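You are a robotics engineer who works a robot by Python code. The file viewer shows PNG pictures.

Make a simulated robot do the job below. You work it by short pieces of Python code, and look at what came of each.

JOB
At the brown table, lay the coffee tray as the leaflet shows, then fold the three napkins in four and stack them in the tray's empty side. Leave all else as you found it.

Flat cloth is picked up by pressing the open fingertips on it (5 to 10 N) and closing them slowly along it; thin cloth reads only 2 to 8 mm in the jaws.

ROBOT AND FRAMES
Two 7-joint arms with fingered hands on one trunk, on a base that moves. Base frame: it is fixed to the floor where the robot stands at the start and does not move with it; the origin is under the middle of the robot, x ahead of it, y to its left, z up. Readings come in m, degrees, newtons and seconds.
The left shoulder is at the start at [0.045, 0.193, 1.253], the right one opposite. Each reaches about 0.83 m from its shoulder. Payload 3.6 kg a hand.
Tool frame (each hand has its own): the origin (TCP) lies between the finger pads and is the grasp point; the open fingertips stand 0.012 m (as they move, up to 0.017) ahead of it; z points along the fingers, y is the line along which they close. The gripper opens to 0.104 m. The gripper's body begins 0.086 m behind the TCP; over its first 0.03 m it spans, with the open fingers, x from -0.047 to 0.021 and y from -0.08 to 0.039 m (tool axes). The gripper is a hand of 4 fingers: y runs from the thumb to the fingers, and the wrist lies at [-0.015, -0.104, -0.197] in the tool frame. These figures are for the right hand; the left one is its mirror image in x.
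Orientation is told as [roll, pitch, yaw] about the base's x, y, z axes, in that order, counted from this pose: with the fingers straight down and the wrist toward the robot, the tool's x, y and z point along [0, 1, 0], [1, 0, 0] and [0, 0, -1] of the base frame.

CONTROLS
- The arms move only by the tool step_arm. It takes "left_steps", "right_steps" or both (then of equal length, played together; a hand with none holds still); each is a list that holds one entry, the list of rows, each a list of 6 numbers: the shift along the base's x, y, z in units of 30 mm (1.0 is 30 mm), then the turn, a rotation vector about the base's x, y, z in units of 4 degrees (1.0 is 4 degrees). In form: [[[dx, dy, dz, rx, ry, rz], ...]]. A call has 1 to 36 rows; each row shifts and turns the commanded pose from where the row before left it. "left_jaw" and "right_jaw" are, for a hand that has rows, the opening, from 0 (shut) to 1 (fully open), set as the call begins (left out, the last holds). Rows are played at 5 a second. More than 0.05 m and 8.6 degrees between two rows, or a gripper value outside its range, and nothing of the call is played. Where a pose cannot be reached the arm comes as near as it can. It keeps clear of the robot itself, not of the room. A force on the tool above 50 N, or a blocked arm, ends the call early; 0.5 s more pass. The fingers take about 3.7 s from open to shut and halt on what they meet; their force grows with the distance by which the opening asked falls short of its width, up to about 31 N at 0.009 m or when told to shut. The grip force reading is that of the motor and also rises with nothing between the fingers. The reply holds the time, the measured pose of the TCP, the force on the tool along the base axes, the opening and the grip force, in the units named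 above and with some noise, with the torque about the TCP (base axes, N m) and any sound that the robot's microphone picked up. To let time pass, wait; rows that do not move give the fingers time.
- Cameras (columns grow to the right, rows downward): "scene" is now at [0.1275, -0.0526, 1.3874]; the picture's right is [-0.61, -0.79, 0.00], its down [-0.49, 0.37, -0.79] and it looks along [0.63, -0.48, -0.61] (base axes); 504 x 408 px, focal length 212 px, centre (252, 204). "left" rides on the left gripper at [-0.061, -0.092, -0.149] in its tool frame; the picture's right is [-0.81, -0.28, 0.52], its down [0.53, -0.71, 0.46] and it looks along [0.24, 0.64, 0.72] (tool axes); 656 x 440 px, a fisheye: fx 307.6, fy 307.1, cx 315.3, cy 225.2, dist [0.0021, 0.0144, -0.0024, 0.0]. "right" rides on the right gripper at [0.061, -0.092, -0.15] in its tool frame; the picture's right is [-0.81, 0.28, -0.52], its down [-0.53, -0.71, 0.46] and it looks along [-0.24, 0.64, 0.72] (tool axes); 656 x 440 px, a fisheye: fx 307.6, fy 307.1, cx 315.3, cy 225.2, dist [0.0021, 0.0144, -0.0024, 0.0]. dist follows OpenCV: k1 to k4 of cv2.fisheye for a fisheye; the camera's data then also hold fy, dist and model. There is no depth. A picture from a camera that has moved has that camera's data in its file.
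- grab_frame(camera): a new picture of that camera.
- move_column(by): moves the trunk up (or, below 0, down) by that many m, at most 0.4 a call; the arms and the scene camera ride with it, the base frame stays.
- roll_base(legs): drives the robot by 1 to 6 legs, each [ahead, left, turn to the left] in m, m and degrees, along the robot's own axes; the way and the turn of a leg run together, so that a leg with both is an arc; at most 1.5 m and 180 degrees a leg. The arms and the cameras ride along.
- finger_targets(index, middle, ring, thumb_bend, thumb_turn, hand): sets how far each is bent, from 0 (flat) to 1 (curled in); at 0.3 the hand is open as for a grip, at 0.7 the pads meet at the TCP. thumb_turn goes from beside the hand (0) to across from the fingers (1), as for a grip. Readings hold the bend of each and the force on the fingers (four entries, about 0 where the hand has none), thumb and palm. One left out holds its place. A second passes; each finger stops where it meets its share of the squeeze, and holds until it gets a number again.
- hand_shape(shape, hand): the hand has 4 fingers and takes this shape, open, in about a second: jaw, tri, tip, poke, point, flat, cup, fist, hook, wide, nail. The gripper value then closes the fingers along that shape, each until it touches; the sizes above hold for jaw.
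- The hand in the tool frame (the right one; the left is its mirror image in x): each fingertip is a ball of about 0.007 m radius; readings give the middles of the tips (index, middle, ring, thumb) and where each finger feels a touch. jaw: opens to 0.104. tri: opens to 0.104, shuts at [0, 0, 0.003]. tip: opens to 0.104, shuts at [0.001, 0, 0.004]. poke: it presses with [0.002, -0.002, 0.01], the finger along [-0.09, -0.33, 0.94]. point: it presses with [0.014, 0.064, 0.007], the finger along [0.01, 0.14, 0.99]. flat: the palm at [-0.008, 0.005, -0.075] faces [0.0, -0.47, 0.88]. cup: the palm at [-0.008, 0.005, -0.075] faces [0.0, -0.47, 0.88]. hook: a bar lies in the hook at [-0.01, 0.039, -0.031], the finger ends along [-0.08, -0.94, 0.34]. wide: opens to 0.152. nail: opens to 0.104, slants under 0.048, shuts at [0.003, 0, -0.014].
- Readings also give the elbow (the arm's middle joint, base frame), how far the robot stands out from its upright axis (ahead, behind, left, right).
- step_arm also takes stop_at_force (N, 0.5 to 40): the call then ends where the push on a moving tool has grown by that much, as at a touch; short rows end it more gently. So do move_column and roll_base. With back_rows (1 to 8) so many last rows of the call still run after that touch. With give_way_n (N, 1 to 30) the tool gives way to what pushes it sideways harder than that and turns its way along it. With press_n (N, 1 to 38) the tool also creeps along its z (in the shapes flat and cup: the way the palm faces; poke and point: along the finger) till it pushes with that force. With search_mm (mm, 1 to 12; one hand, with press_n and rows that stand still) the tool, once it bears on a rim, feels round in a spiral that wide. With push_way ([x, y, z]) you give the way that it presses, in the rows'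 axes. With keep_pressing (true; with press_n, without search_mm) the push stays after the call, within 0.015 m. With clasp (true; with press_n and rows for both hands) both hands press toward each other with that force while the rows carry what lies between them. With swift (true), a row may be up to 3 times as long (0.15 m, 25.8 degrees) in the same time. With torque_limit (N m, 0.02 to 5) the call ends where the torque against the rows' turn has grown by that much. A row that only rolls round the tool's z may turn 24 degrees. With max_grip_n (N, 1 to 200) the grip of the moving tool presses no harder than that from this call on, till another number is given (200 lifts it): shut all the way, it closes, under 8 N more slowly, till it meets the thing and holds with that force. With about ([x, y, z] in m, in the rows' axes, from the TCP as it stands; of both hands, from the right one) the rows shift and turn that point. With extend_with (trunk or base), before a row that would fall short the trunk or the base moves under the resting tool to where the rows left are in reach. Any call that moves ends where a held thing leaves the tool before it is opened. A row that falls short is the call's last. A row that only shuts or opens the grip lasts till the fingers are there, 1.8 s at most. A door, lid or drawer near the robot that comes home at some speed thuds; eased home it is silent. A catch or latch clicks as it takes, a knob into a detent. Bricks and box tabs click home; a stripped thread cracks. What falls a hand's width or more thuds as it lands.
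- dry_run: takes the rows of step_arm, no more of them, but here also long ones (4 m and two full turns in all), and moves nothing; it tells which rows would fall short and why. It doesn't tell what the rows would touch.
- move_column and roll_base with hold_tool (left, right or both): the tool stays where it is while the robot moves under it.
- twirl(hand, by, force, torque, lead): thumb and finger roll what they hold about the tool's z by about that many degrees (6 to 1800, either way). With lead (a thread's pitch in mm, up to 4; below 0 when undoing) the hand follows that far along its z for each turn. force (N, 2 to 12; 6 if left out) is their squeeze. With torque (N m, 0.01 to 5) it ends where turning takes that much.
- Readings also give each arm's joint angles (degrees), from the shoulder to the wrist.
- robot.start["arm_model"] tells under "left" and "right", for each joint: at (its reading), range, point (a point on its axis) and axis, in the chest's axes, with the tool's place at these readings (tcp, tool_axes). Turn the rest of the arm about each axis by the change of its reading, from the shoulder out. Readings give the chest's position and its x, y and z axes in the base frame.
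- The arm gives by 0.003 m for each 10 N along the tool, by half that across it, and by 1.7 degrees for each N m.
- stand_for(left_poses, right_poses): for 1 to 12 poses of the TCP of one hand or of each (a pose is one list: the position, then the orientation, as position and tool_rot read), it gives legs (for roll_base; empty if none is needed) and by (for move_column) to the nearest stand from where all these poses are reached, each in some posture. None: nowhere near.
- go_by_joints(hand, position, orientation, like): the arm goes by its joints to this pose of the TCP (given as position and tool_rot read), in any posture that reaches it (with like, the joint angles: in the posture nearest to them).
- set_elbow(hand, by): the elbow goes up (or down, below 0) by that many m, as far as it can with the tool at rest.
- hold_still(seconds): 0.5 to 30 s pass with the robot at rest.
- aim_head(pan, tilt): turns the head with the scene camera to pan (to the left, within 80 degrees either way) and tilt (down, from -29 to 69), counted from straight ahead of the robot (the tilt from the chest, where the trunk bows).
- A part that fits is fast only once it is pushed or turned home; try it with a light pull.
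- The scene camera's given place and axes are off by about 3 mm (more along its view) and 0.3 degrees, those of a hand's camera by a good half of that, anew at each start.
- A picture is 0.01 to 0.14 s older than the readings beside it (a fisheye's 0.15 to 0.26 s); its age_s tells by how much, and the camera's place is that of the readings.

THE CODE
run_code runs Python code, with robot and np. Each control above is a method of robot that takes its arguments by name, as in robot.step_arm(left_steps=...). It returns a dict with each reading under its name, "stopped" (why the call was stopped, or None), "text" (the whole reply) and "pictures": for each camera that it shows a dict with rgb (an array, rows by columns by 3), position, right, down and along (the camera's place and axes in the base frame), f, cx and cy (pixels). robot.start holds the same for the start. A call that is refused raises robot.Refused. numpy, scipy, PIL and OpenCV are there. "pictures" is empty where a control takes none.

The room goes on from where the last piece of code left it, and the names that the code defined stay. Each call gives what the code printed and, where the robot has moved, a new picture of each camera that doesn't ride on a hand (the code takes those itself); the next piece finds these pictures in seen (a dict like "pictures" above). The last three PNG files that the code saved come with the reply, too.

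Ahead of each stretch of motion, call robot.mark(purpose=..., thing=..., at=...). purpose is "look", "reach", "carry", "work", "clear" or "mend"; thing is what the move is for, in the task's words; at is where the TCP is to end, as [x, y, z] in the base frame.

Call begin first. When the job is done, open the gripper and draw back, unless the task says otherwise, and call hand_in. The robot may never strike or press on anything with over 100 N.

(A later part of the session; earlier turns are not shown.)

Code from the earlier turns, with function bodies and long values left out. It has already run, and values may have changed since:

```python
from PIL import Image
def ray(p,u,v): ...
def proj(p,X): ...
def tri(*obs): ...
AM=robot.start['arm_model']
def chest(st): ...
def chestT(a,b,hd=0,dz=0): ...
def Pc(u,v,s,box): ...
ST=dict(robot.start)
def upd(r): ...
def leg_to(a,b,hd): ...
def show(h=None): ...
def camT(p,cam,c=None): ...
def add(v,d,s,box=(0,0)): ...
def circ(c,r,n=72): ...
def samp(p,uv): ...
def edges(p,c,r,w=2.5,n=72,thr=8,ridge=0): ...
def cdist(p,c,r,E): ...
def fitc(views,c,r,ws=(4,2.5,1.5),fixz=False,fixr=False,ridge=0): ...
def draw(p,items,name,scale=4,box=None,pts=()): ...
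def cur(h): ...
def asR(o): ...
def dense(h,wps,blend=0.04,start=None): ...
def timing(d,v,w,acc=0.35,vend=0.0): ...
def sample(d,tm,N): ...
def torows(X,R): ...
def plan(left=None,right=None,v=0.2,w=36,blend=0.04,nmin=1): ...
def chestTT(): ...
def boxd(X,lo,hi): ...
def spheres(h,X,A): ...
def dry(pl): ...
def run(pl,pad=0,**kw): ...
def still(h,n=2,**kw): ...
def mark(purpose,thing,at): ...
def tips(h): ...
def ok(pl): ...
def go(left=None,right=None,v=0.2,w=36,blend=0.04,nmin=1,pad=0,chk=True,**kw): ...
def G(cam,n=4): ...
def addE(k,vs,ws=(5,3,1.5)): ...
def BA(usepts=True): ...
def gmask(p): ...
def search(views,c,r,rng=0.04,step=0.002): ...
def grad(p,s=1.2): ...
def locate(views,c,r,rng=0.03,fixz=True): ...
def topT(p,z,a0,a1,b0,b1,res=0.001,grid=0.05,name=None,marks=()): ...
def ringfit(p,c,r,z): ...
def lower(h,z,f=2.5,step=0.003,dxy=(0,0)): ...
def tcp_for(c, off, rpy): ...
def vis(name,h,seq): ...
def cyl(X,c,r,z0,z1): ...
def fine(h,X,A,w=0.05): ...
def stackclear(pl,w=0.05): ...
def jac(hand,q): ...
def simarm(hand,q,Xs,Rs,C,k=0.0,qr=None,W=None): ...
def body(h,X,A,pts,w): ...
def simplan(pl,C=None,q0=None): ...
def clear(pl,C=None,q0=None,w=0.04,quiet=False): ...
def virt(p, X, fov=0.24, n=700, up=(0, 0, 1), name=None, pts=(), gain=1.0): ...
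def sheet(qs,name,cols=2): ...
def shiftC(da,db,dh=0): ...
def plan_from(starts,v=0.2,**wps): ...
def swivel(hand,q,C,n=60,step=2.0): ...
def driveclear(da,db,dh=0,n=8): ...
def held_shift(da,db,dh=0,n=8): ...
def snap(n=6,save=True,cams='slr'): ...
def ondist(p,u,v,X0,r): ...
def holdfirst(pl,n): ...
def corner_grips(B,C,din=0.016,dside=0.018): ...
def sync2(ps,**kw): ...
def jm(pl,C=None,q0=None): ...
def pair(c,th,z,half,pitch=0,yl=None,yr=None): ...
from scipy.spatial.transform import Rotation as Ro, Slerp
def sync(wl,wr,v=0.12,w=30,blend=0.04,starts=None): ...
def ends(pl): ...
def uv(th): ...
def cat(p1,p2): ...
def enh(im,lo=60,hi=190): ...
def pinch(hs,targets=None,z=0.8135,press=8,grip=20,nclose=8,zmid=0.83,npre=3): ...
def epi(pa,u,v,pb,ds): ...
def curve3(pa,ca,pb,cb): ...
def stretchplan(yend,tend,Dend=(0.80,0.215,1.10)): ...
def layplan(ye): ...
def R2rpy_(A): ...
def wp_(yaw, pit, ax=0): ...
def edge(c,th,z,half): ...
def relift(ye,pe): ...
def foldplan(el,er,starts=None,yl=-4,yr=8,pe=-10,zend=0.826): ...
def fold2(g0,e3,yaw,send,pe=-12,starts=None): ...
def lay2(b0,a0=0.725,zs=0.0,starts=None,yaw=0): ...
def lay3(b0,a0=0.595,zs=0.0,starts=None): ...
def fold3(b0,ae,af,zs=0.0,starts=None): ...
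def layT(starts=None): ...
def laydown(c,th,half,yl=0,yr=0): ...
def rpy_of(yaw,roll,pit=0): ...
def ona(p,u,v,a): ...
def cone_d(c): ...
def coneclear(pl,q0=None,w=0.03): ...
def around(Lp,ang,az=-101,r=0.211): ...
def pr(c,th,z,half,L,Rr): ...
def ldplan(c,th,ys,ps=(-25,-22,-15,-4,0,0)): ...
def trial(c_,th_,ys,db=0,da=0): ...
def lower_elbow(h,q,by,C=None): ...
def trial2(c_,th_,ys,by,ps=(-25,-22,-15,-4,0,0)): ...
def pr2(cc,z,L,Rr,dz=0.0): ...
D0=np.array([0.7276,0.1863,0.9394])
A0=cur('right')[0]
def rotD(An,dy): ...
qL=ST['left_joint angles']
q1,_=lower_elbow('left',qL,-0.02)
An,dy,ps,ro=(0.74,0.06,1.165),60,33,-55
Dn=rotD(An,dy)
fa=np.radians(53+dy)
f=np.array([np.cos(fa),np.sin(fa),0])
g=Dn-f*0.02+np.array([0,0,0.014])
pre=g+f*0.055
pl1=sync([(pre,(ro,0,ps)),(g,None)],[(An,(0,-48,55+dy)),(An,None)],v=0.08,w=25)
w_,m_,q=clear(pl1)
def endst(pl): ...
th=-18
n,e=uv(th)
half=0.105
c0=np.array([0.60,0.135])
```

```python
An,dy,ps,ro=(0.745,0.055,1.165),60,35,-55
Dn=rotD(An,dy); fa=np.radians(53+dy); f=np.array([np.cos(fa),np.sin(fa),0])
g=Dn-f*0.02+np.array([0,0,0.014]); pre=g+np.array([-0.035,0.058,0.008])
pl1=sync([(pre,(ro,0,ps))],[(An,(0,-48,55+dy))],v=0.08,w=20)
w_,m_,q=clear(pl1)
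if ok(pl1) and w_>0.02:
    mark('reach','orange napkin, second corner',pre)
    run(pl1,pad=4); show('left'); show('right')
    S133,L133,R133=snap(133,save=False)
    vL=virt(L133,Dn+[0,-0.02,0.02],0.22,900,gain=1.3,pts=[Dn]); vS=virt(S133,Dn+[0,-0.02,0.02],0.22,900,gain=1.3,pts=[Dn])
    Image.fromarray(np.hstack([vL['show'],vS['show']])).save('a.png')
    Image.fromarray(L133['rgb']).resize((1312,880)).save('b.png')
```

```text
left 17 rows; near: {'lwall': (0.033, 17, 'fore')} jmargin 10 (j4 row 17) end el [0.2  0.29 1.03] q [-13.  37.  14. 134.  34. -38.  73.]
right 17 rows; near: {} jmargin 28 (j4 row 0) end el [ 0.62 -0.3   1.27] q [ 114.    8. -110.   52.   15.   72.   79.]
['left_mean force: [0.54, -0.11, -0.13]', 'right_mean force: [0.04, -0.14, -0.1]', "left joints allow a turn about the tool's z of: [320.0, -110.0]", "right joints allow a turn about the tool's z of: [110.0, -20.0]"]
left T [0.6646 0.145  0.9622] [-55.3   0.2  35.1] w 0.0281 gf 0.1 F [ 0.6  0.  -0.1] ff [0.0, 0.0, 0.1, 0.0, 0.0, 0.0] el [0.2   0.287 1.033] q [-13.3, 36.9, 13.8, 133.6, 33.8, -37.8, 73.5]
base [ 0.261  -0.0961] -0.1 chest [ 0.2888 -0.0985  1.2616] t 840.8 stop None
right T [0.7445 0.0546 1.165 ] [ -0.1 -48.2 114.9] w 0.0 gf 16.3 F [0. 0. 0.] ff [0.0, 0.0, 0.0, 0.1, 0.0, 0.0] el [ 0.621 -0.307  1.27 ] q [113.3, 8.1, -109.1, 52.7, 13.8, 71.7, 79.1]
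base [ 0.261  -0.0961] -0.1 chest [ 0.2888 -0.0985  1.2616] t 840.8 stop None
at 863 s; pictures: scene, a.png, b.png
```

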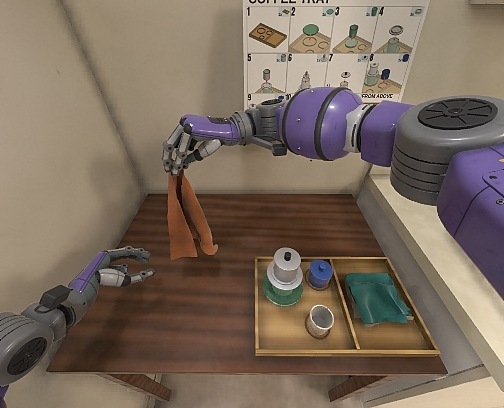

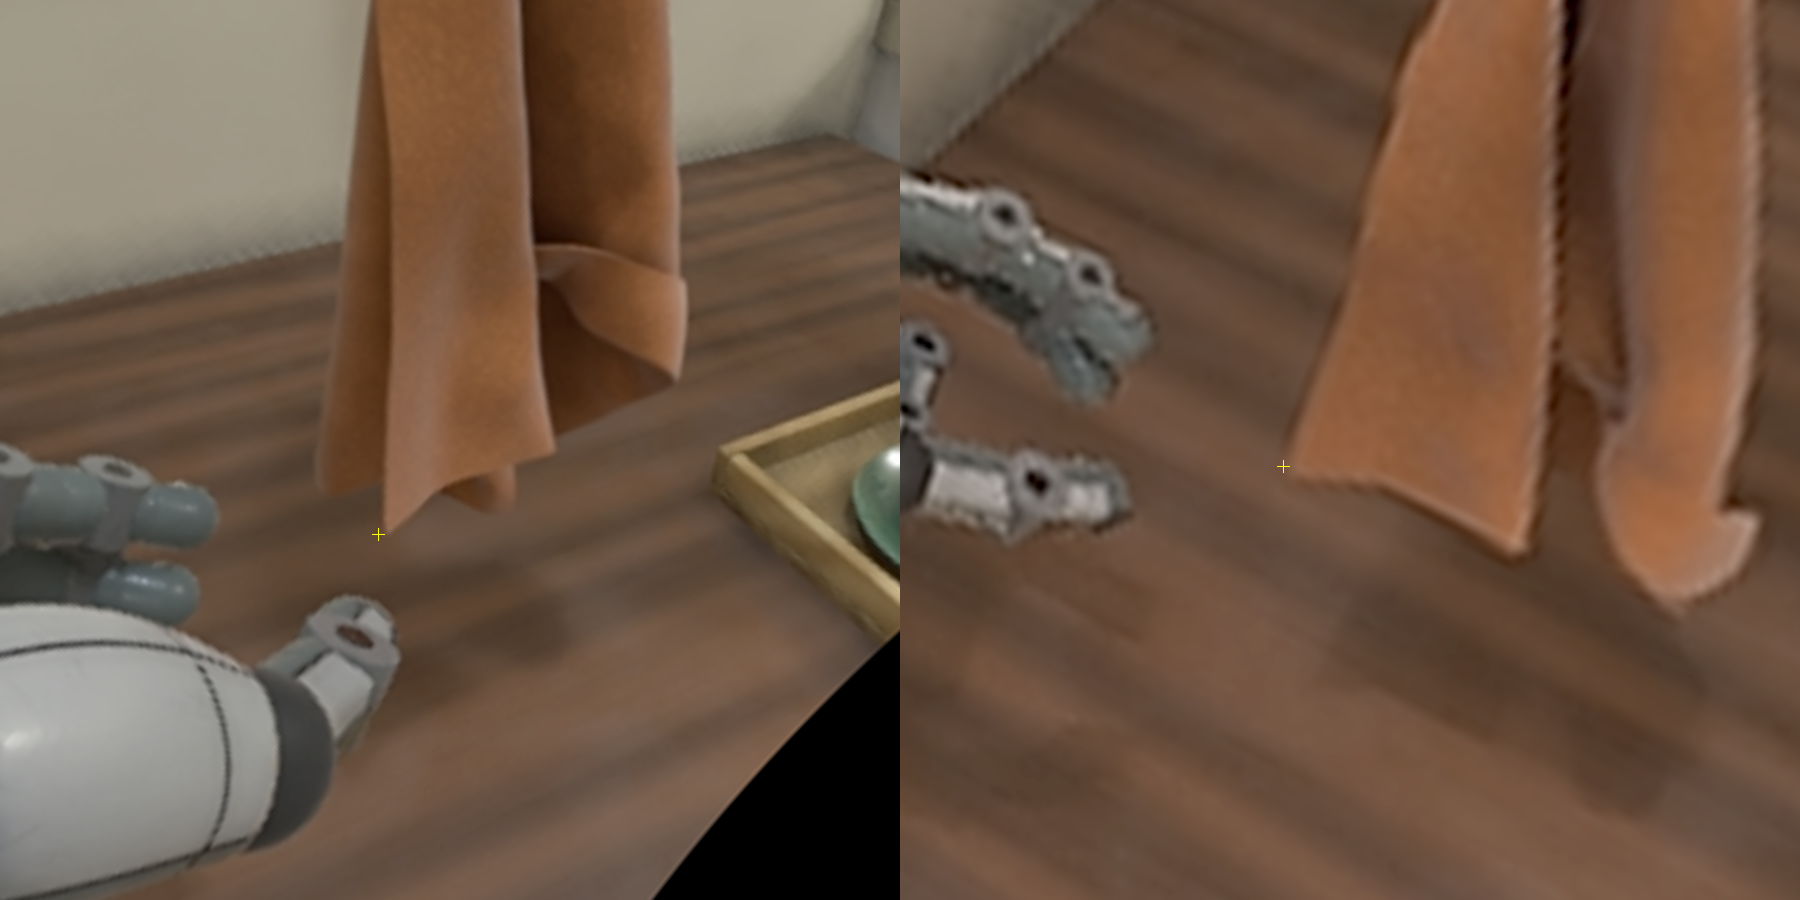

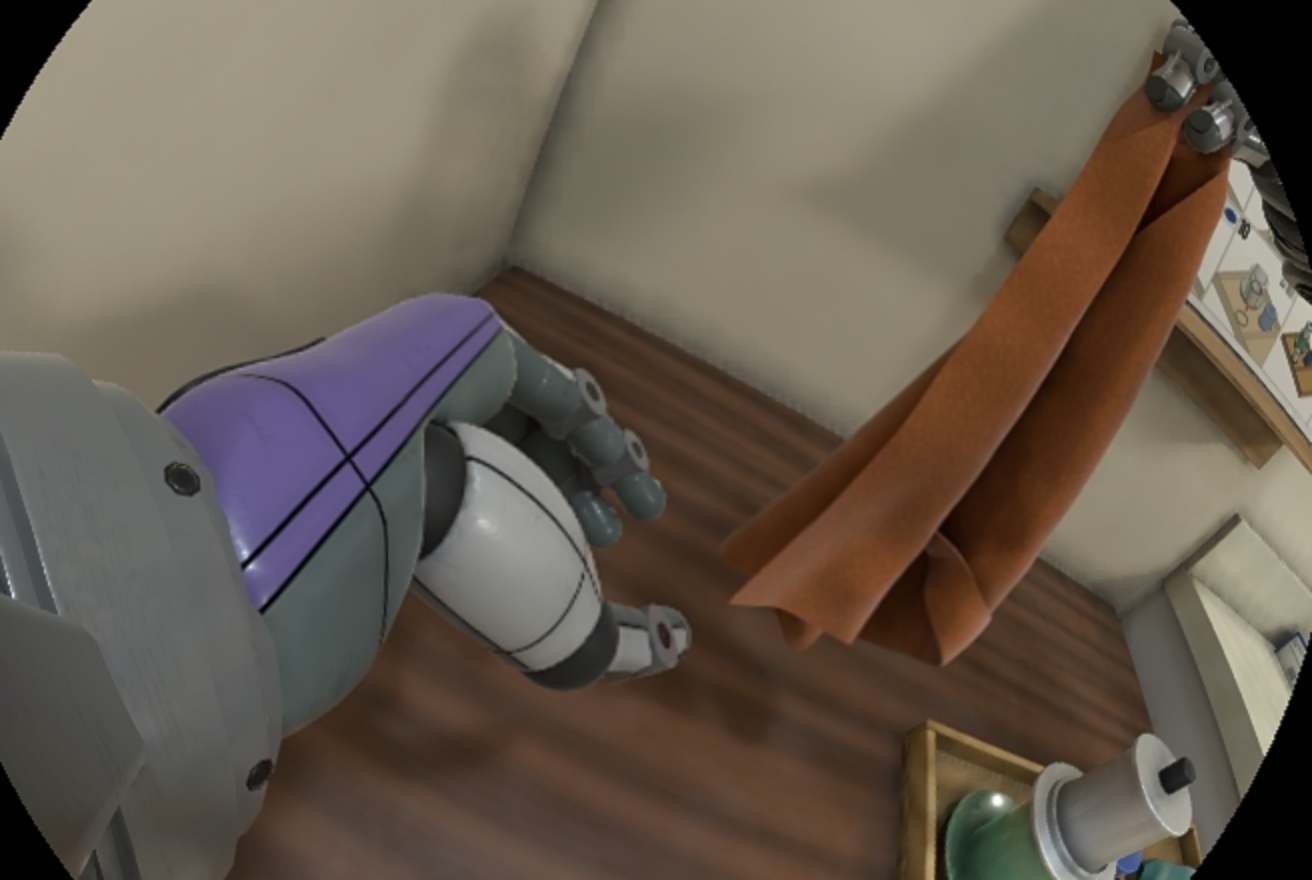

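```python
D1,r_=tri((vL,387,535),(vS,390,475)); print(D1,r_)
F1,r_=tri((vL,553,450),(vS,625,555)); print(F1,r_)
K1,r_=tri((vL,438,488),(vS,480,485)); print(K1,r_)
hem=curve3(vL,[(387,430),(391,300),(391,180),(380,50)],vS,[(390,475),(430,340),(465,220),(500,90),(540,0)])
# the roll behind: compare with the earlier left picture, turned along with the napkin
print('az',np.degrees(np.arctan2(*(D1-K1)[[1,0]])),np.degrees(np.arctan2(*(D1-F1)[[1,0]])))
o,d=ray(vL,322,480)
for t in (0.24,0.26,0.28,0.30): print((o+d*t).round(3),np.linalg.norm(o+d*t-cur('right')[0]).round(3),proj(vS,o+d*t).round())
print(tips('left').round(4))
```

```text
[0.6917 0.1029 0.9385] [0.0003, 0.0003]
[0.7077 0.0426 0.9312] [0.0013, 0.0013]
[0.7029 0.0828 0.9369] [0.0008, 0.0008]
(387, 430) [415. 392.] [0.6979 0.0991 0.9669] [0.0001, 0.0001]
(391, 300) [442. 301.] [0.7029 0.0943 0.9982] [0.0, 0.0]
(391, 180) [466. 217.] [0.708  0.0909 1.0234] [0.0, 0.0]
(380, 50) [491. 124.] [0.7152 0.0891 1.0472] [0.0, 0.0]
az 119.01449445083496 104.870565375263
[0.714 0.112 0.943] 0.231 [409. 392.]
[0.729 0.107 0.93 ] 0.241 [453. 394.]
[0.743 0.103 0.917] 0.253 [494. 397.]
[0.758 0.099 0.904] 0.265 [533. 400.]
[[0.6872 0.1503 0.9669]
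 [0.6808 0.1596 0.9527]
 [0.6244 0.1908 0.974 ]
 [0.6474 0.1296 0.9612]]
at 863 s; pictures: none, as the robot has not moved
```

```python
g=np.array([0.7015,0.0825,0.956])
pl=sync([((0.681,0.117,0.959),(-55,0,32)),(g,(-55,0,31))],None,v=0.05,blend=0.02)
w_,m_,q=clear(pl)
mark('reach','orange napkin, second corner',g)
run(pl,pad=1); show('left')
S134,L134,R134=snap(134,save=False)
vL=virt(L134,g,0.14,900,gain=1.3,pts=[g]); vS=virt(S134,g,0.14,900,gain=1.3,pts=[g])
Image.fromarray(np.hstack([vL['show'],vS['show']])).save('a.png')
```

```text
left 9 rows; near: {'lwall': (0.033, 0, 'fore')} jmargin 10 (j4 row 0) end el [0.26 0.26 1.  ] q [  1.  32.   0. 131.  27. -45.  73.]
["left joints allow a turn about the tool's z of: [330.0, -110.0]"]
left T [0.7014 0.0832 0.9564] [-55.   -0.1  31.1] w 0.0281 gf 0.0 F [ 0.3  0.3 -0.3] ff [0.1, 0.0, 0.0, 0.0, 0.0, 0.0] el [0.254 0.26  0.994] q [1.2, 32.1, 0.5, 130.6, 26.6, -44.8, 73.0]
base [ 0.261  -0.0961] -0.1 chest [ 0.2889 -0.0984  1.2616] t 865.4 stop None
at 888 s; pictures: scene, a.png
```

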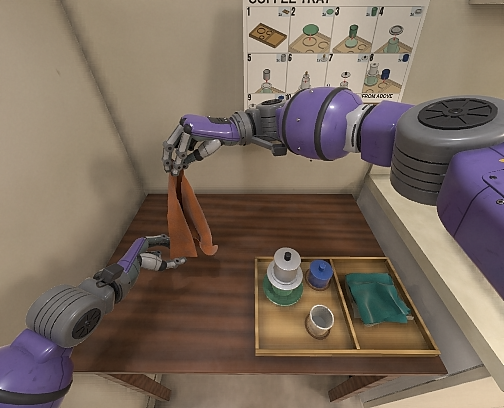

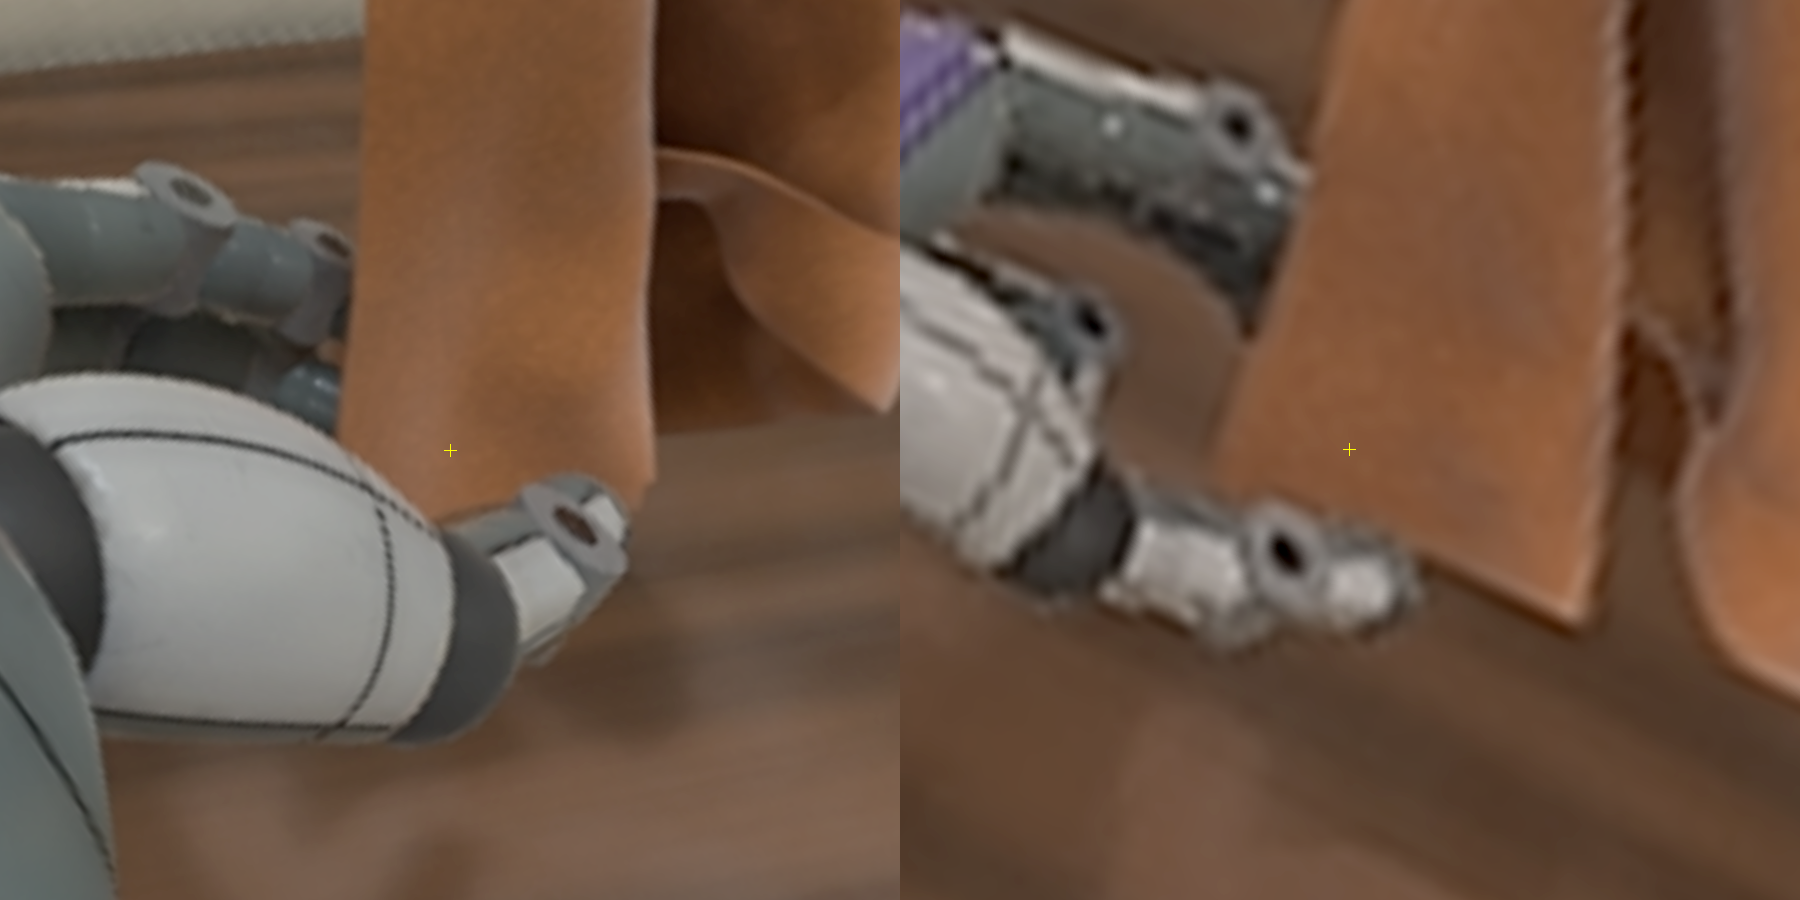

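```python
mark('work','orange napkin, pinch second corner',cur('left')[0])
still('left',8,left_jaw=0,max_grip_n=16); show('left')
S135,L135,R135=snap(135,save=False)
vL=virt(L135,g,0.14,900,gain=1.3,pts=[g]); vS=virt(S135,g,0.14,900,gain=1.3,pts=[g])
Image.fromarray(np.hstack([vL['show'],vS['show']])).save('a.png')
print(((tips('left')-cur('left')[0])@cur('left')[1]).round(4))
```

```text
['left_mean force: [0.43, 0.08, 0.06]', 'right_mean force: [0.0, -0.07, -0.48]', "left joints allow a turn about the tool's z of: [330.0, -110.0]"] None
left T [0.7013 0.0831 0.9565] [-55.   -0.1  31.1] w 0.0 gf 16.0 F [0.3 0.2 0.5] ff [0.0, 0.1, 0.0, 0.0, 0.0, 0.0] el [0.254 0.26  0.995] q [1.2, 32.1, 0.5, 130.6, 26.6, -44.8, 73.0]
base [ 0.261  -0.0961] -0.1 chest [ 0.2888 -0.0985  1.2616] t 890.9 stop None
[[-0.0042  0.0017  0.0035]
 [ 0.01    0.0014  0.0041]
 [ 0.0252 -0.0037 -0.0654]
 [ 0.0017 -0.0058  0.0031]]
at 914 s; pictures: scene, a.png
```

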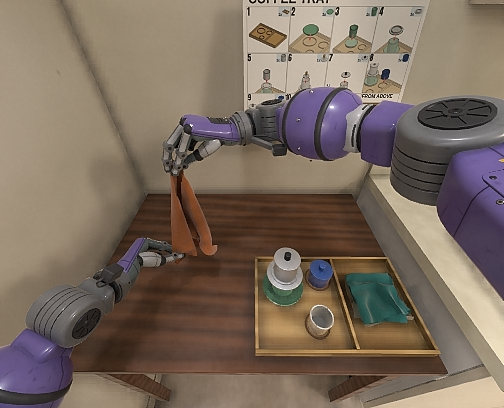

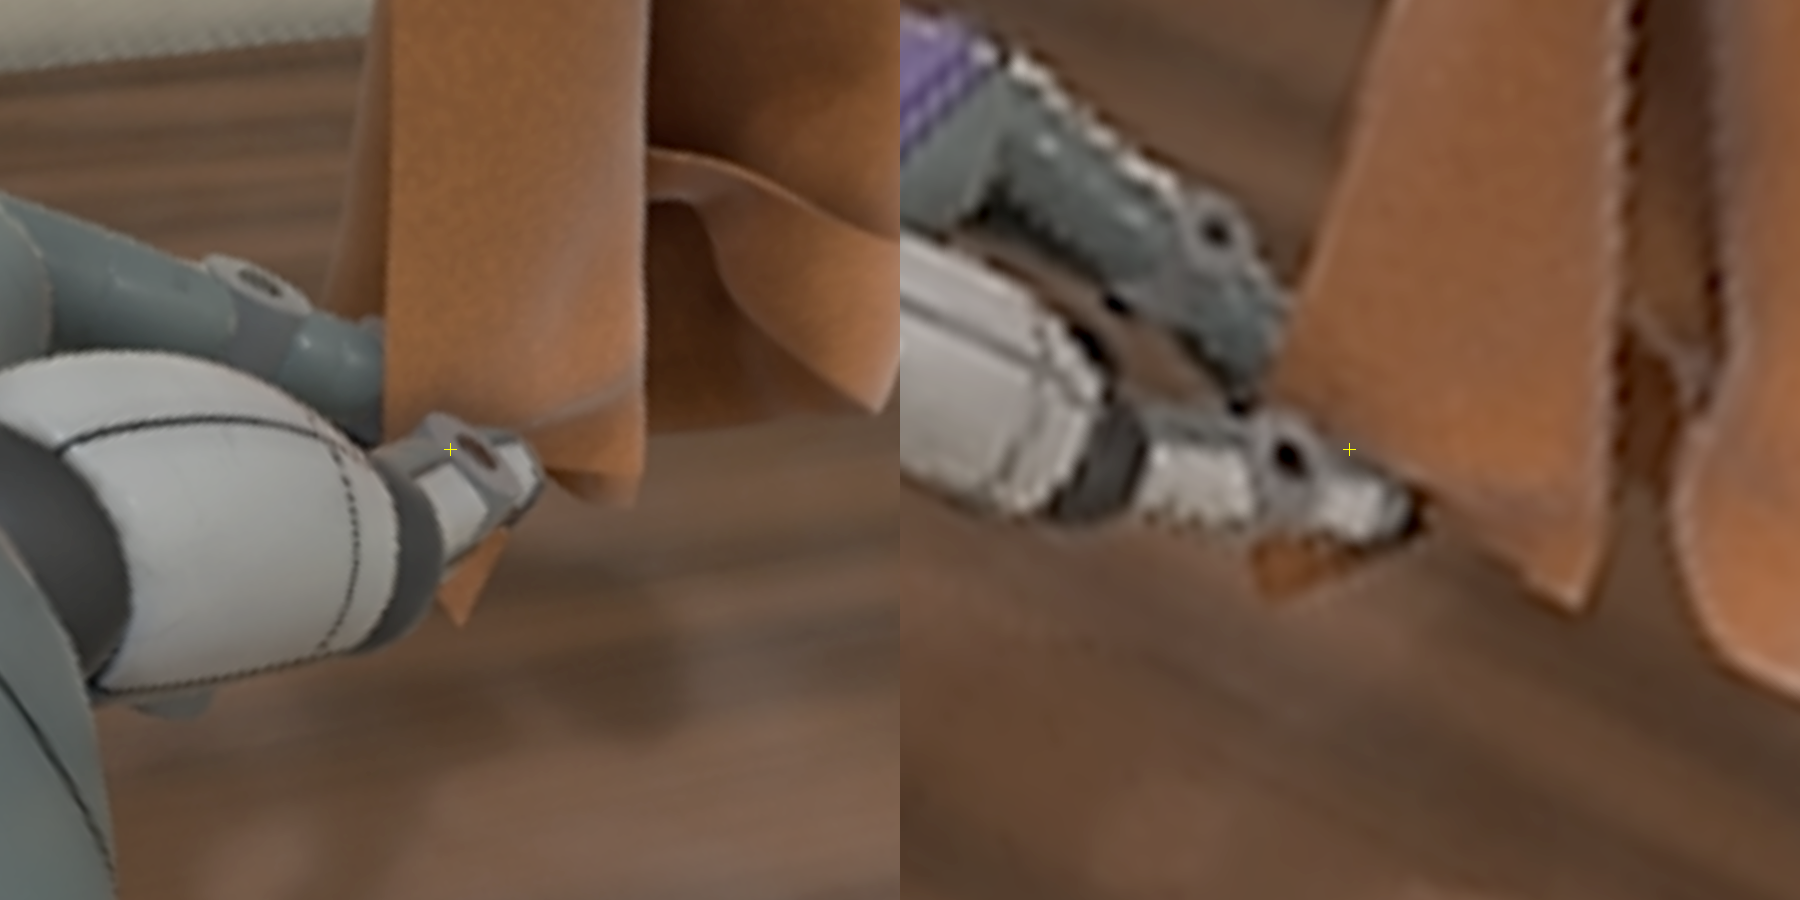

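```python
th=-32; n,e=uv(th); half=0.1025
ch=np.array([0.84,0.03])
for Lr in [(20,-25,-20),(20,-25,-10),(25,-15,-20)]:
    print('=====',Lr)
    pl2=sync([((0.765,0.145,1.03),(-25,-8,15)),((0.845,0.145,1.085),(5,-18,Lr[2]+12)),((*(ch+e*half),1.10),Lr)],
         [((0.762,0.003,1.165),(-35,-32,128)),((0.782,-0.04,1.135),(-68,-12,141)),((*(ch-e*half),1.10),(-88,0,148))],v=0.07,w=22)
    d=np.linalg.norm(pl2['left'][0]-pl2['right'][0],axis=1); print(d.round(3))
    w_,m_,q2=clear(pl2); ok(pl2)
    c0=ch-n*0.26
    ps_=[pr2(c0+n*0.265,1.045,Lr,(-80,0,148)),pr2(c0+n*0.205,1.015,(Lr[0],-20,Lr[2]),(-62,0,148)),pr2(c0+n*0.143,0.965,(Lr[0],-12,Lr[2]),(-48,0,146)),pr2(c0+n*0.073,0.89,(Lr[0],-5,Lr[2]),(-42,0,143)),pr2(c0+n*0.0,0.835,(Lr[0],0,Lr[2]),(-42,0,140))]
    pl3=sync2(ps_,starts=endst(pl2))
    w_,m_,q3=clear(pl3,q0=q2)
print(ps_[-1])
```

```text
===== (20, -25, -20)
[0.215 0.212 0.205 0.2   0.196 0.193 0.191 0.191 0.192 0.193 0.193 0.192 0.191 0.19  0.191 0.193 0.195 0.198 0.2   0.2   0.2   0.201 0.202 0.204
 0.205]
left 24 rows; near: {'lwall': (-0.02, 10, 'fore')} jmargin 13 (j4 row 2) end el [0.5  0.29 1.11] q [ 67.  42. -37. 106.  23. -66.  21.]
right 24 rows; near: {} jmargin 31 (j2 row 0) end el [ 0.56 -0.47  1.17] q [ 90.  39. -86.  85.  -8.  49. -10.]
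left 19 rows; near: {'lwall': (-0.058, 17, 'fore')} jmargin 27 (j4 row 12) end el [0.34 0.39 1.14] q [ 22.  72. -38. 116.  16. -44.  35.]
right 19 rows; near: {'set': (0.016, 13, 'hand')} jmargin 17 (j3 row 19) end el [ 0.61 -0.3   1.17] q [  97.    6. -130.  101.  -20.   -7.   35.]
===== (20, -25, -10)
[0.215 0.212 0.205 0.2   0.196 0.193 0.191 0.191 0.192 0.193 0.193 0.192 0.191 0.19  0.191 0.193 0.195 0.198 0.2   0.2   0.2   0.201 0.202 0.204
 0.205]
left 24 rows; near: {'lwall': (-0.02, 9, 'fore')} jmargin 13 (j4 row 2) end el [0.52 0.28 1.11] q [ 70.  39. -42. 106.  14. -75.  30.]
right 24 rows; near: {} jmargin 31 (j2 row 0) end el [ 0.56 -0.47  1.17] q [ 90.  39. -86.  85.  -8.  49. -10.]
arms apart 0.049 (21, 'hand', 'fing')
left 19 rows; near: {'lwall': (-0.058, 18, 'fore')} jmargin 27 (j4 row 16) end el [0.35 0.38 1.13] q [ 28.  70. -44. 117.  12. -54.  46.]
right 19 rows; near: {'set': (0.016, 13, 'hand')} jmargin 17 (j3 row 19) end el [ 0.61 -0.3   1.17] q [  97.    6. -130.  101.  -20.   -7.   35.]
arms apart 0.04 (7, 'hand', 'fing')
===== (25, -15, -20)
[0.215 0.212 0.205 0.2   0.196 0.193 0.191 0.191 0.192 0.193 0.193 0.192 0.191 0.19  0.191 0.193 0.195 0.198 0.2   0.2   0.2   0.201 0.202 0.204
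 0.205]
left 24 rows; near: {'lwall': (-0.02, 10, 'fore')} jmargin 13 (j4 row 2) end el [0.53 0.27 1.13] q [ 75.  39. -43. 102.  25. -77.  16.]
right 24 rows; near: {} jmargin 31 (j2 row 0) end el [ 0.56 -0.47  1.17] q [ 90.  39. -86.  85.  -8.  49. -10.]
left 19 rows; near: {'lwall': (-0.058, 17, 'fore')} jmargin 26 (j4 row 12) end el [0.34 0.38 1.14] q [ 25.  71. -44. 117.   9. -49.  39.]
right 19 rows; near: {'set': (0.016, 13, 'hand')} jmargin 17 (j3 row 19) end el [ 0.61 -0.3   1.17] q [  97.    6. -130.  101.  -20.   -7.   35.]
arms apart 0.045 (10, 'hand', 'fing')
(((np.float64(0.6738242195832327), np.float64(0.25470393855666695), 0.835), (25, 0, -20)), ((np.float64(0.5651907704154258), np.float64(0.08085407884459962), 0.835), (-42, 0, 140)))
at 918 s; pictures: scene
```

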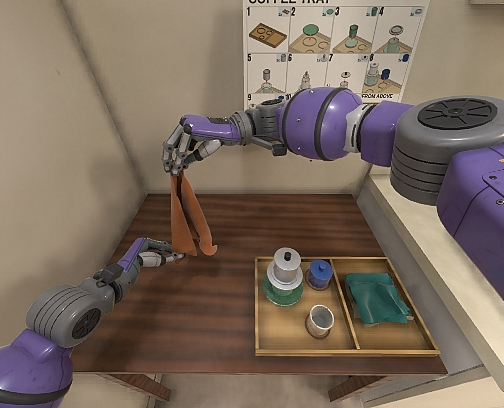

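```python
Lr=(20,-22,-20)
for by in (-0.02,-0.03,-0.038):
    q1,el=lower_elbow('left',ST['left_joint angles'],by); print('=====',by,q1.round(),el.round(3))
    pl2=sync([((0.765,0.13,1.02),(-20,-8,15)),((0.845,0.135,1.08),(8,-16,Lr[2]+12)),((*(ch+e*half),1.10),Lr)],
         [((0.762,-0.003,1.165),(-35,-32,128)),((0.782,-0.045,1.135),(-68,-12,141)),((*(ch-e*half),1.10),(-88,0,148))],v=0.07,w=22)
    w_,m_,q2=clear(pl2,q0={'left':q1})
    c0=ch-n*0.26
    ps_=[pr2(c0+n*0.265,1.045,Lr,(-80,0,148)),pr2(c0+n*0.205,1.015,(Lr[0],-20,Lr[2]),(-62,0,148)),pr2(c0+n*0.143,0.965,(Lr[0],-12,-15),(-48,0,146)),pr2(c0+n*0.073,0.89,(Lr[0],-5,-10),(-42,0,143)),pr2(c0+n*0.0,0.835,(Lr[0],0,-5),(-42,0,140))]
    pl3=sync2(ps_,starts=endst(pl2))
    w_,m_,q3=clear(pl3,q0=q2)
```

```text
===== -0.02 [  2.  24.   5. 131.  31. -49.  62.] [0.25  0.222 0.975]
left 24 rows; near: {'lwall': (0.02, 12, 'fore')} jmargin 13 (j4 row 2) end el [0.51 0.27 1.1 ] q [ 66.  38. -33. 105.  24. -70.  15.]
right 24 rows; near: {} jmargin 31 (j2 row 0) end el [ 0.56 -0.47  1.18] q [ 91.  39. -87.  85.  -7.  49. -10.]
left 19 rows; near: {'lwall': (-0.041, 19, 'fore')} jmargin 27 (j4 row 16) end el [0.33 0.36 1.09] q [ 17.  61. -27. 117.  12. -61.  39.]
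right 19 rows; near: {'set': (0.016, 13, 'hand')} jmargin 17 (j3 row 19) end el [ 0.61 -0.3   1.17] q [  97.    6. -130.  101.  -19.   -7.   34.]
arms apart 0.047 (15, 'hand', 'fing')
===== -0.03 [  2.  19.   8. 131.  32. -52.  56.] [0.25  0.197 0.965]
left 24 rows; near: {} jmargin 13 (j4 row 2) end el [0.51 0.27 1.09] q [ 65.  36. -30. 105.  23. -71.  12.]
right 24 rows; near: {} jmargin 31 (j2 row 0) end el [ 0.56 -0.47  1.18] q [ 91.  39. -87.  85.  -7.  49. -10.]
left 19 rows; near: {'lwall': (-0.032, 19, 'fore')} jmargin 27 (j4 row 16) end el [0.32 0.35 1.08] q [ 14.  58. -22. 117.  12. -62.  34.]
right 19 rows; near: {'set': (0.016, 13, 'hand')} jmargin 17 (j3 row 19) end el [ 0.61 -0.3   1.17] q [  97.    6. -130.  101.  -19.   -7.   34.]
arms apart 0.047 (15, 'hand', 'fing')
===== -0.038 [  3.  14.  10. 131.  34. -55.  50.] [0.252 0.172 0.957]
left 24 rows; near: {} jmargin 13 (j4 row 2) end el [0.51 0.26 1.08] q [ 63.  34. -27. 105.  22. -72.  10.]
right 24 rows; near: {} jmargin 31 (j2 row 0) end el [ 0.56 -0.47  1.18] q [ 91.  39. -87.  85.  -7.  49. -10.]
left 19 rows; near: {'lwall': (-0.02, 19, 'fore')} jmargin 27 (j4 row 16) end el [0.31 0.34 1.06] q [ 11.  53. -17. 117.  11. -63.  29.]
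right 19 rows; near: {'set': (0.016, 13, 'hand')} jmargin 17 (j3 row 19) end el [ 0.61 -0.3   1.17] q [  97.    6. -130.  101.  -19.   -7.   34.]
arms apart 0.047 (15, 'hand', 'fing')
at 918 s; pictures: none, as the robot has not moved
```

```python
mark('work','orange napkin, spread by two corners',(*(ch+e*half),1.10))
upd(robot.set_elbow(hand='left',by=-0.027)); show('left')
pl2=sync([((0.765,0.13,1.02),(-20,-8,15)),((0.845,0.135,1.08),(8,-16,Lr[2]+12)),((*(ch+e*half),1.10),Lr)],
         [((0.762,-0.003,1.165),(-35,-32,128)),((0.782,-0.045,1.135),(-68,-12,141)),((*(ch-e*half),1.10),(-88,0,148))],v=0.07,w=22)
w_,m_,q2=clear(pl2)
if ok(pl2) and w_>0.02:
    run(pl2,pad=3); show('left'); show('right')
    S136,L136,R136=snap(136,save=False)
    X=(*ch,0.98)
    vL=virt(L136,X,0.36,900,gain=1.3); vS=virt(S136,X,0.36,900,gain=1.3); vR=virt(R136,X,0.36,900,gain=1.3)
    Image.fromarray(np.hstack([vL['show'],vS['show']])).save('a.png'); Image.fromarray(vR['show']).save('b.png')
```

```text
left T [0.7013 0.0831 0.9565] [-55.   -0.1  31. ] w 0.0 gf 15.7 F [0.6 0.3 0.5] ff [0.0, 0.0, 0.0, 0.1, 0.0, 0.0] el [0.251 0.213 0.97 ] q [2.0, 21.7, 6.0, 130.8, 31.4, -50.4, 59.9]
base [ 0.2611 -0.0961] -0.1 chest [ 0.2894 -0.0983  1.2607] t 918.7 stop None
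left 24 rows; near: {'lwall': (0.025, 11, 'fore')} jmargin 13 (j4 row 2) end el [0.51 0.27 1.1 ] q [ 66.  37. -32. 105.  24. -71.  14.]
right 24 rows; near: {} jmargin 31 (j2 row 0) end el [ 0.56 -0.47  1.17] q [ 91.  40. -87.  86.  -7.  48. -10.]
['left_mean force: [-0.08, -0.01, -0.14]', 'right_mean force: [0.27, -0.53, -0.24]', "left joints allow a turn about the tool's z of: [180.0, -190.0]", "right joints allow a turn about the tool's z of: [190.0, -80.0]"]
left T [0.8946 0.1175 1.0999] [ 19.9 -22.  -19.7] w 0.0 gf 16.1 F [-0.2  0.1 -0.3] ff [0.0, 0.0, 0.0, 0.1, 0.0, 0.0] el [0.512 0.269 1.096] q [65.6, 36.9, -31.4, 104.8, 23.5, -71.0, 13.5]
base [ 0.261  -0.0961] -0.1 chest [ 0.2889 -0.0985  1.2616] t 924.4 stop None
right T [ 0.7852 -0.0569  1.1001] [-88.   -0.1 147.8] w 0.0 gf 16.3 F [ 0.5 -0.4 -0.3] ff [0.0, 0.1, 0.0, 0.0, 0.0, 0.1] el [ 0.554 -0.466  1.172] q [89.6, 39.5, -85.3, 85.7, -8.6, 48.3, -8.9]
base [ 0.261  -0.0961] -0.1 chest [ 0.2889 -0.0985  1.2616] t 924.4 stop None
at 925 s; pictures: scene, a.png, b.png
```

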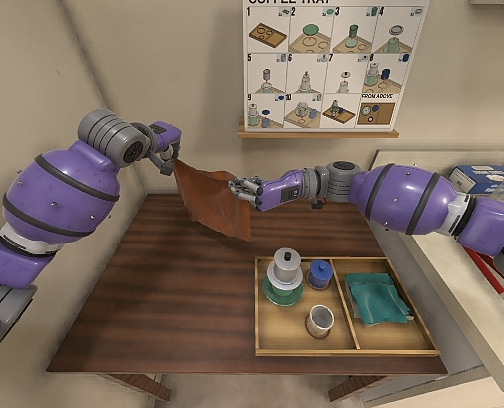

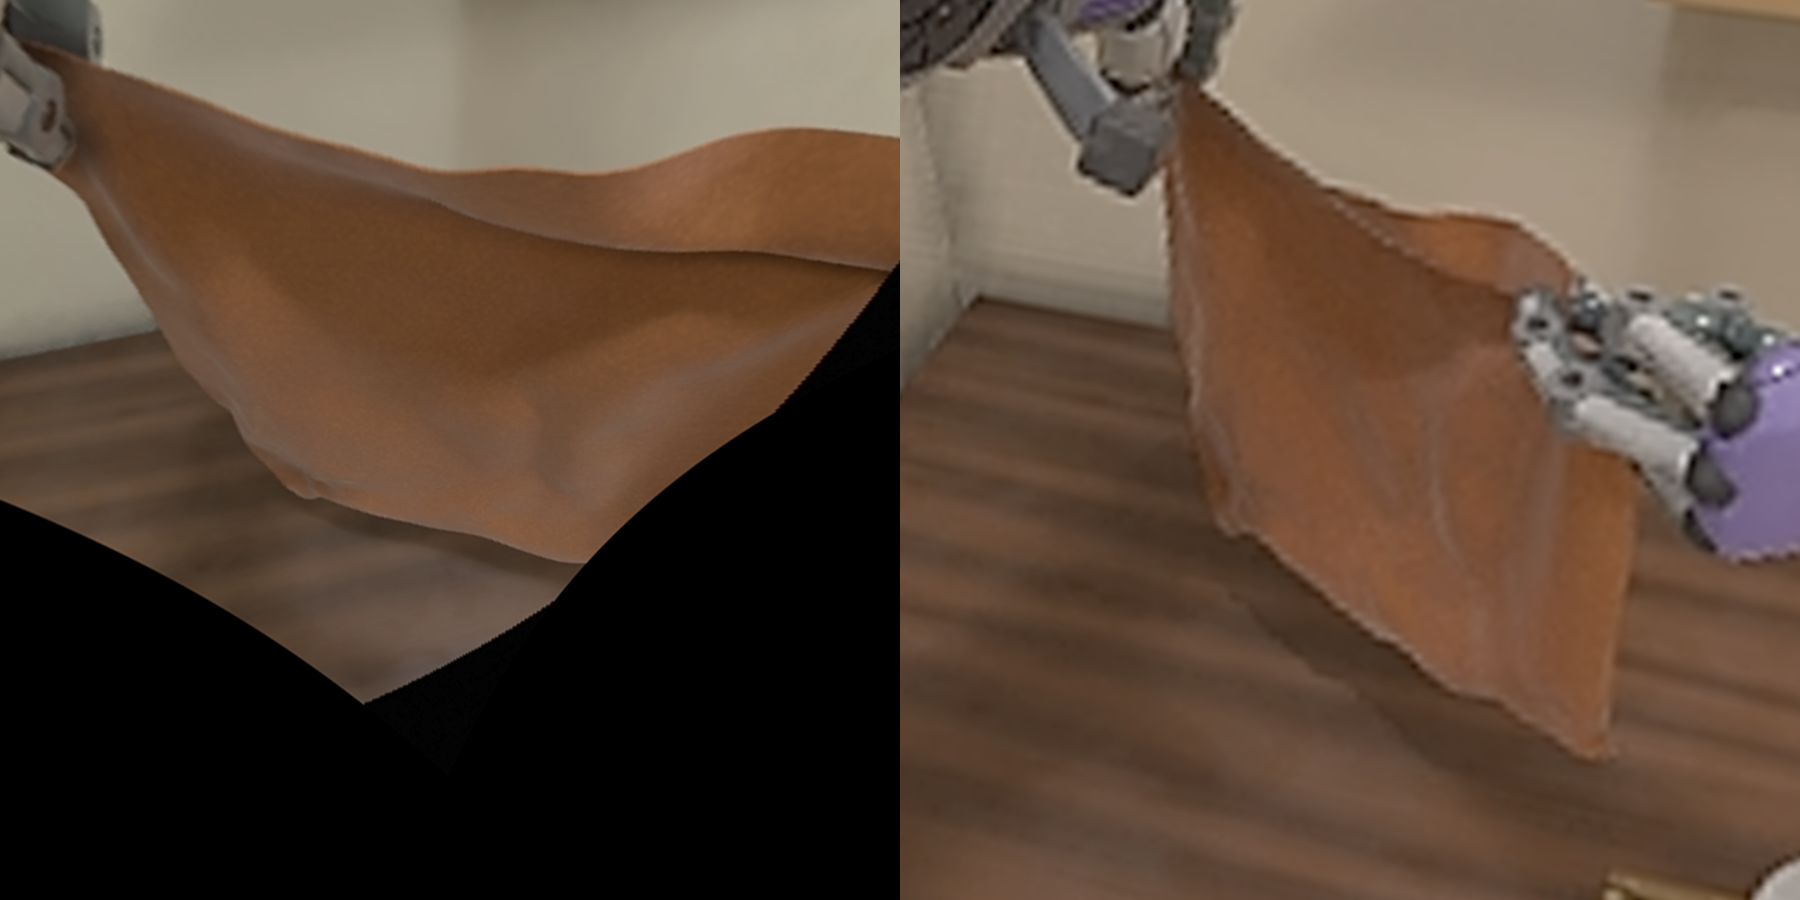

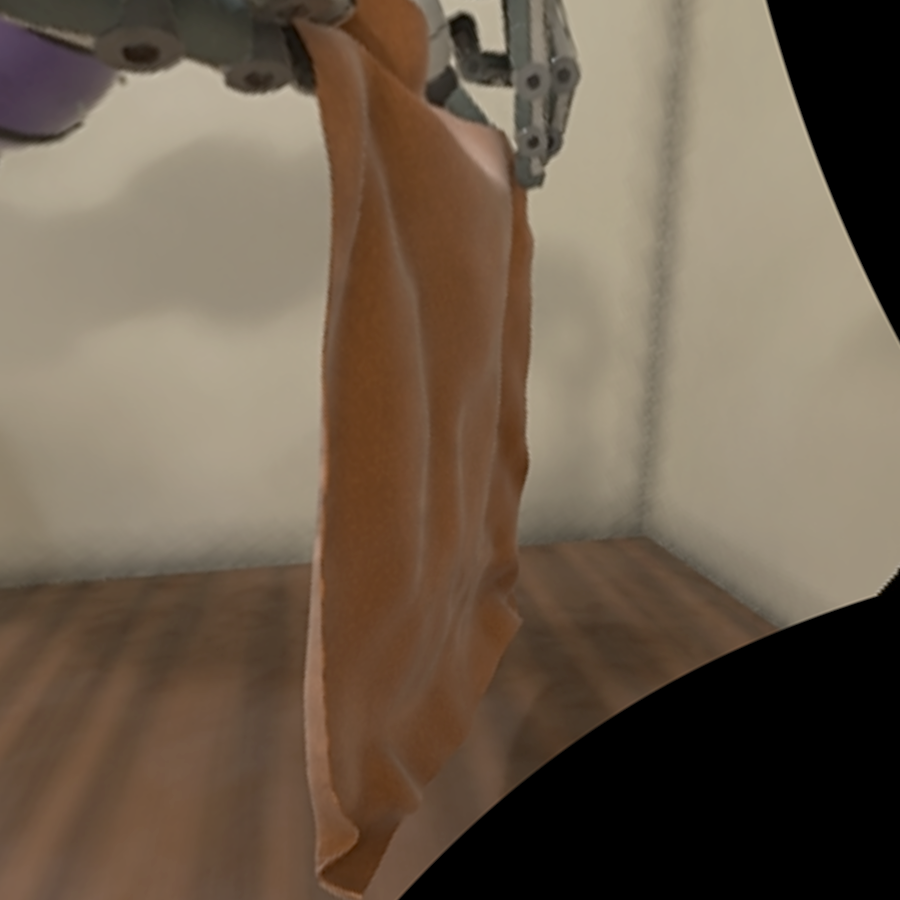

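```python
print('B',tri((vS,325,528),(vR,520,620)),tri((vS,335,535),(vL,305,495)))
print('C',tri((vS,700,760),(vR,355,893)),tri((vS,712,750),(vR,320,875)),tri((vS,715,745),(vR,358,835)))
Xb=(0.90,0.125,0.87); Xc=(0.775,-0.075,0.87)
ims=[virt(p,X_,0.14,450,gain=1.4)['show'] for X_ in (Xb,Xc) for p in (S136,L136,R136)]
Image.fromarray(np.vstack([np.hstack(ims[:3]),np.hstack(ims[3:])])).save('a.png')
Image.fromarray(R136['rgb']).resize((1312,880)).save('b.png')
Image.fromarray(L136['rgb']).resize((1312,880)).save('c.png')
```

```text
B (array([0.8988, 0.1112, 0.8583]), [0.0001, 0.0001]) (array([0.9004, 0.1083, 0.8524]), [0.0013, 0.0013])
C (array([ 0.7877, -0.0878,  0.8925]), [0.0026, 0.0026]) (array([ 0.7806, -0.0927,  0.9067]), [0.0007, 0.0007]) (array([ 0.7867, -0.0911,  0.9099]), [0.0058, 0.0058])
at 925 s; pictures: a.png, b.png, c.png
```

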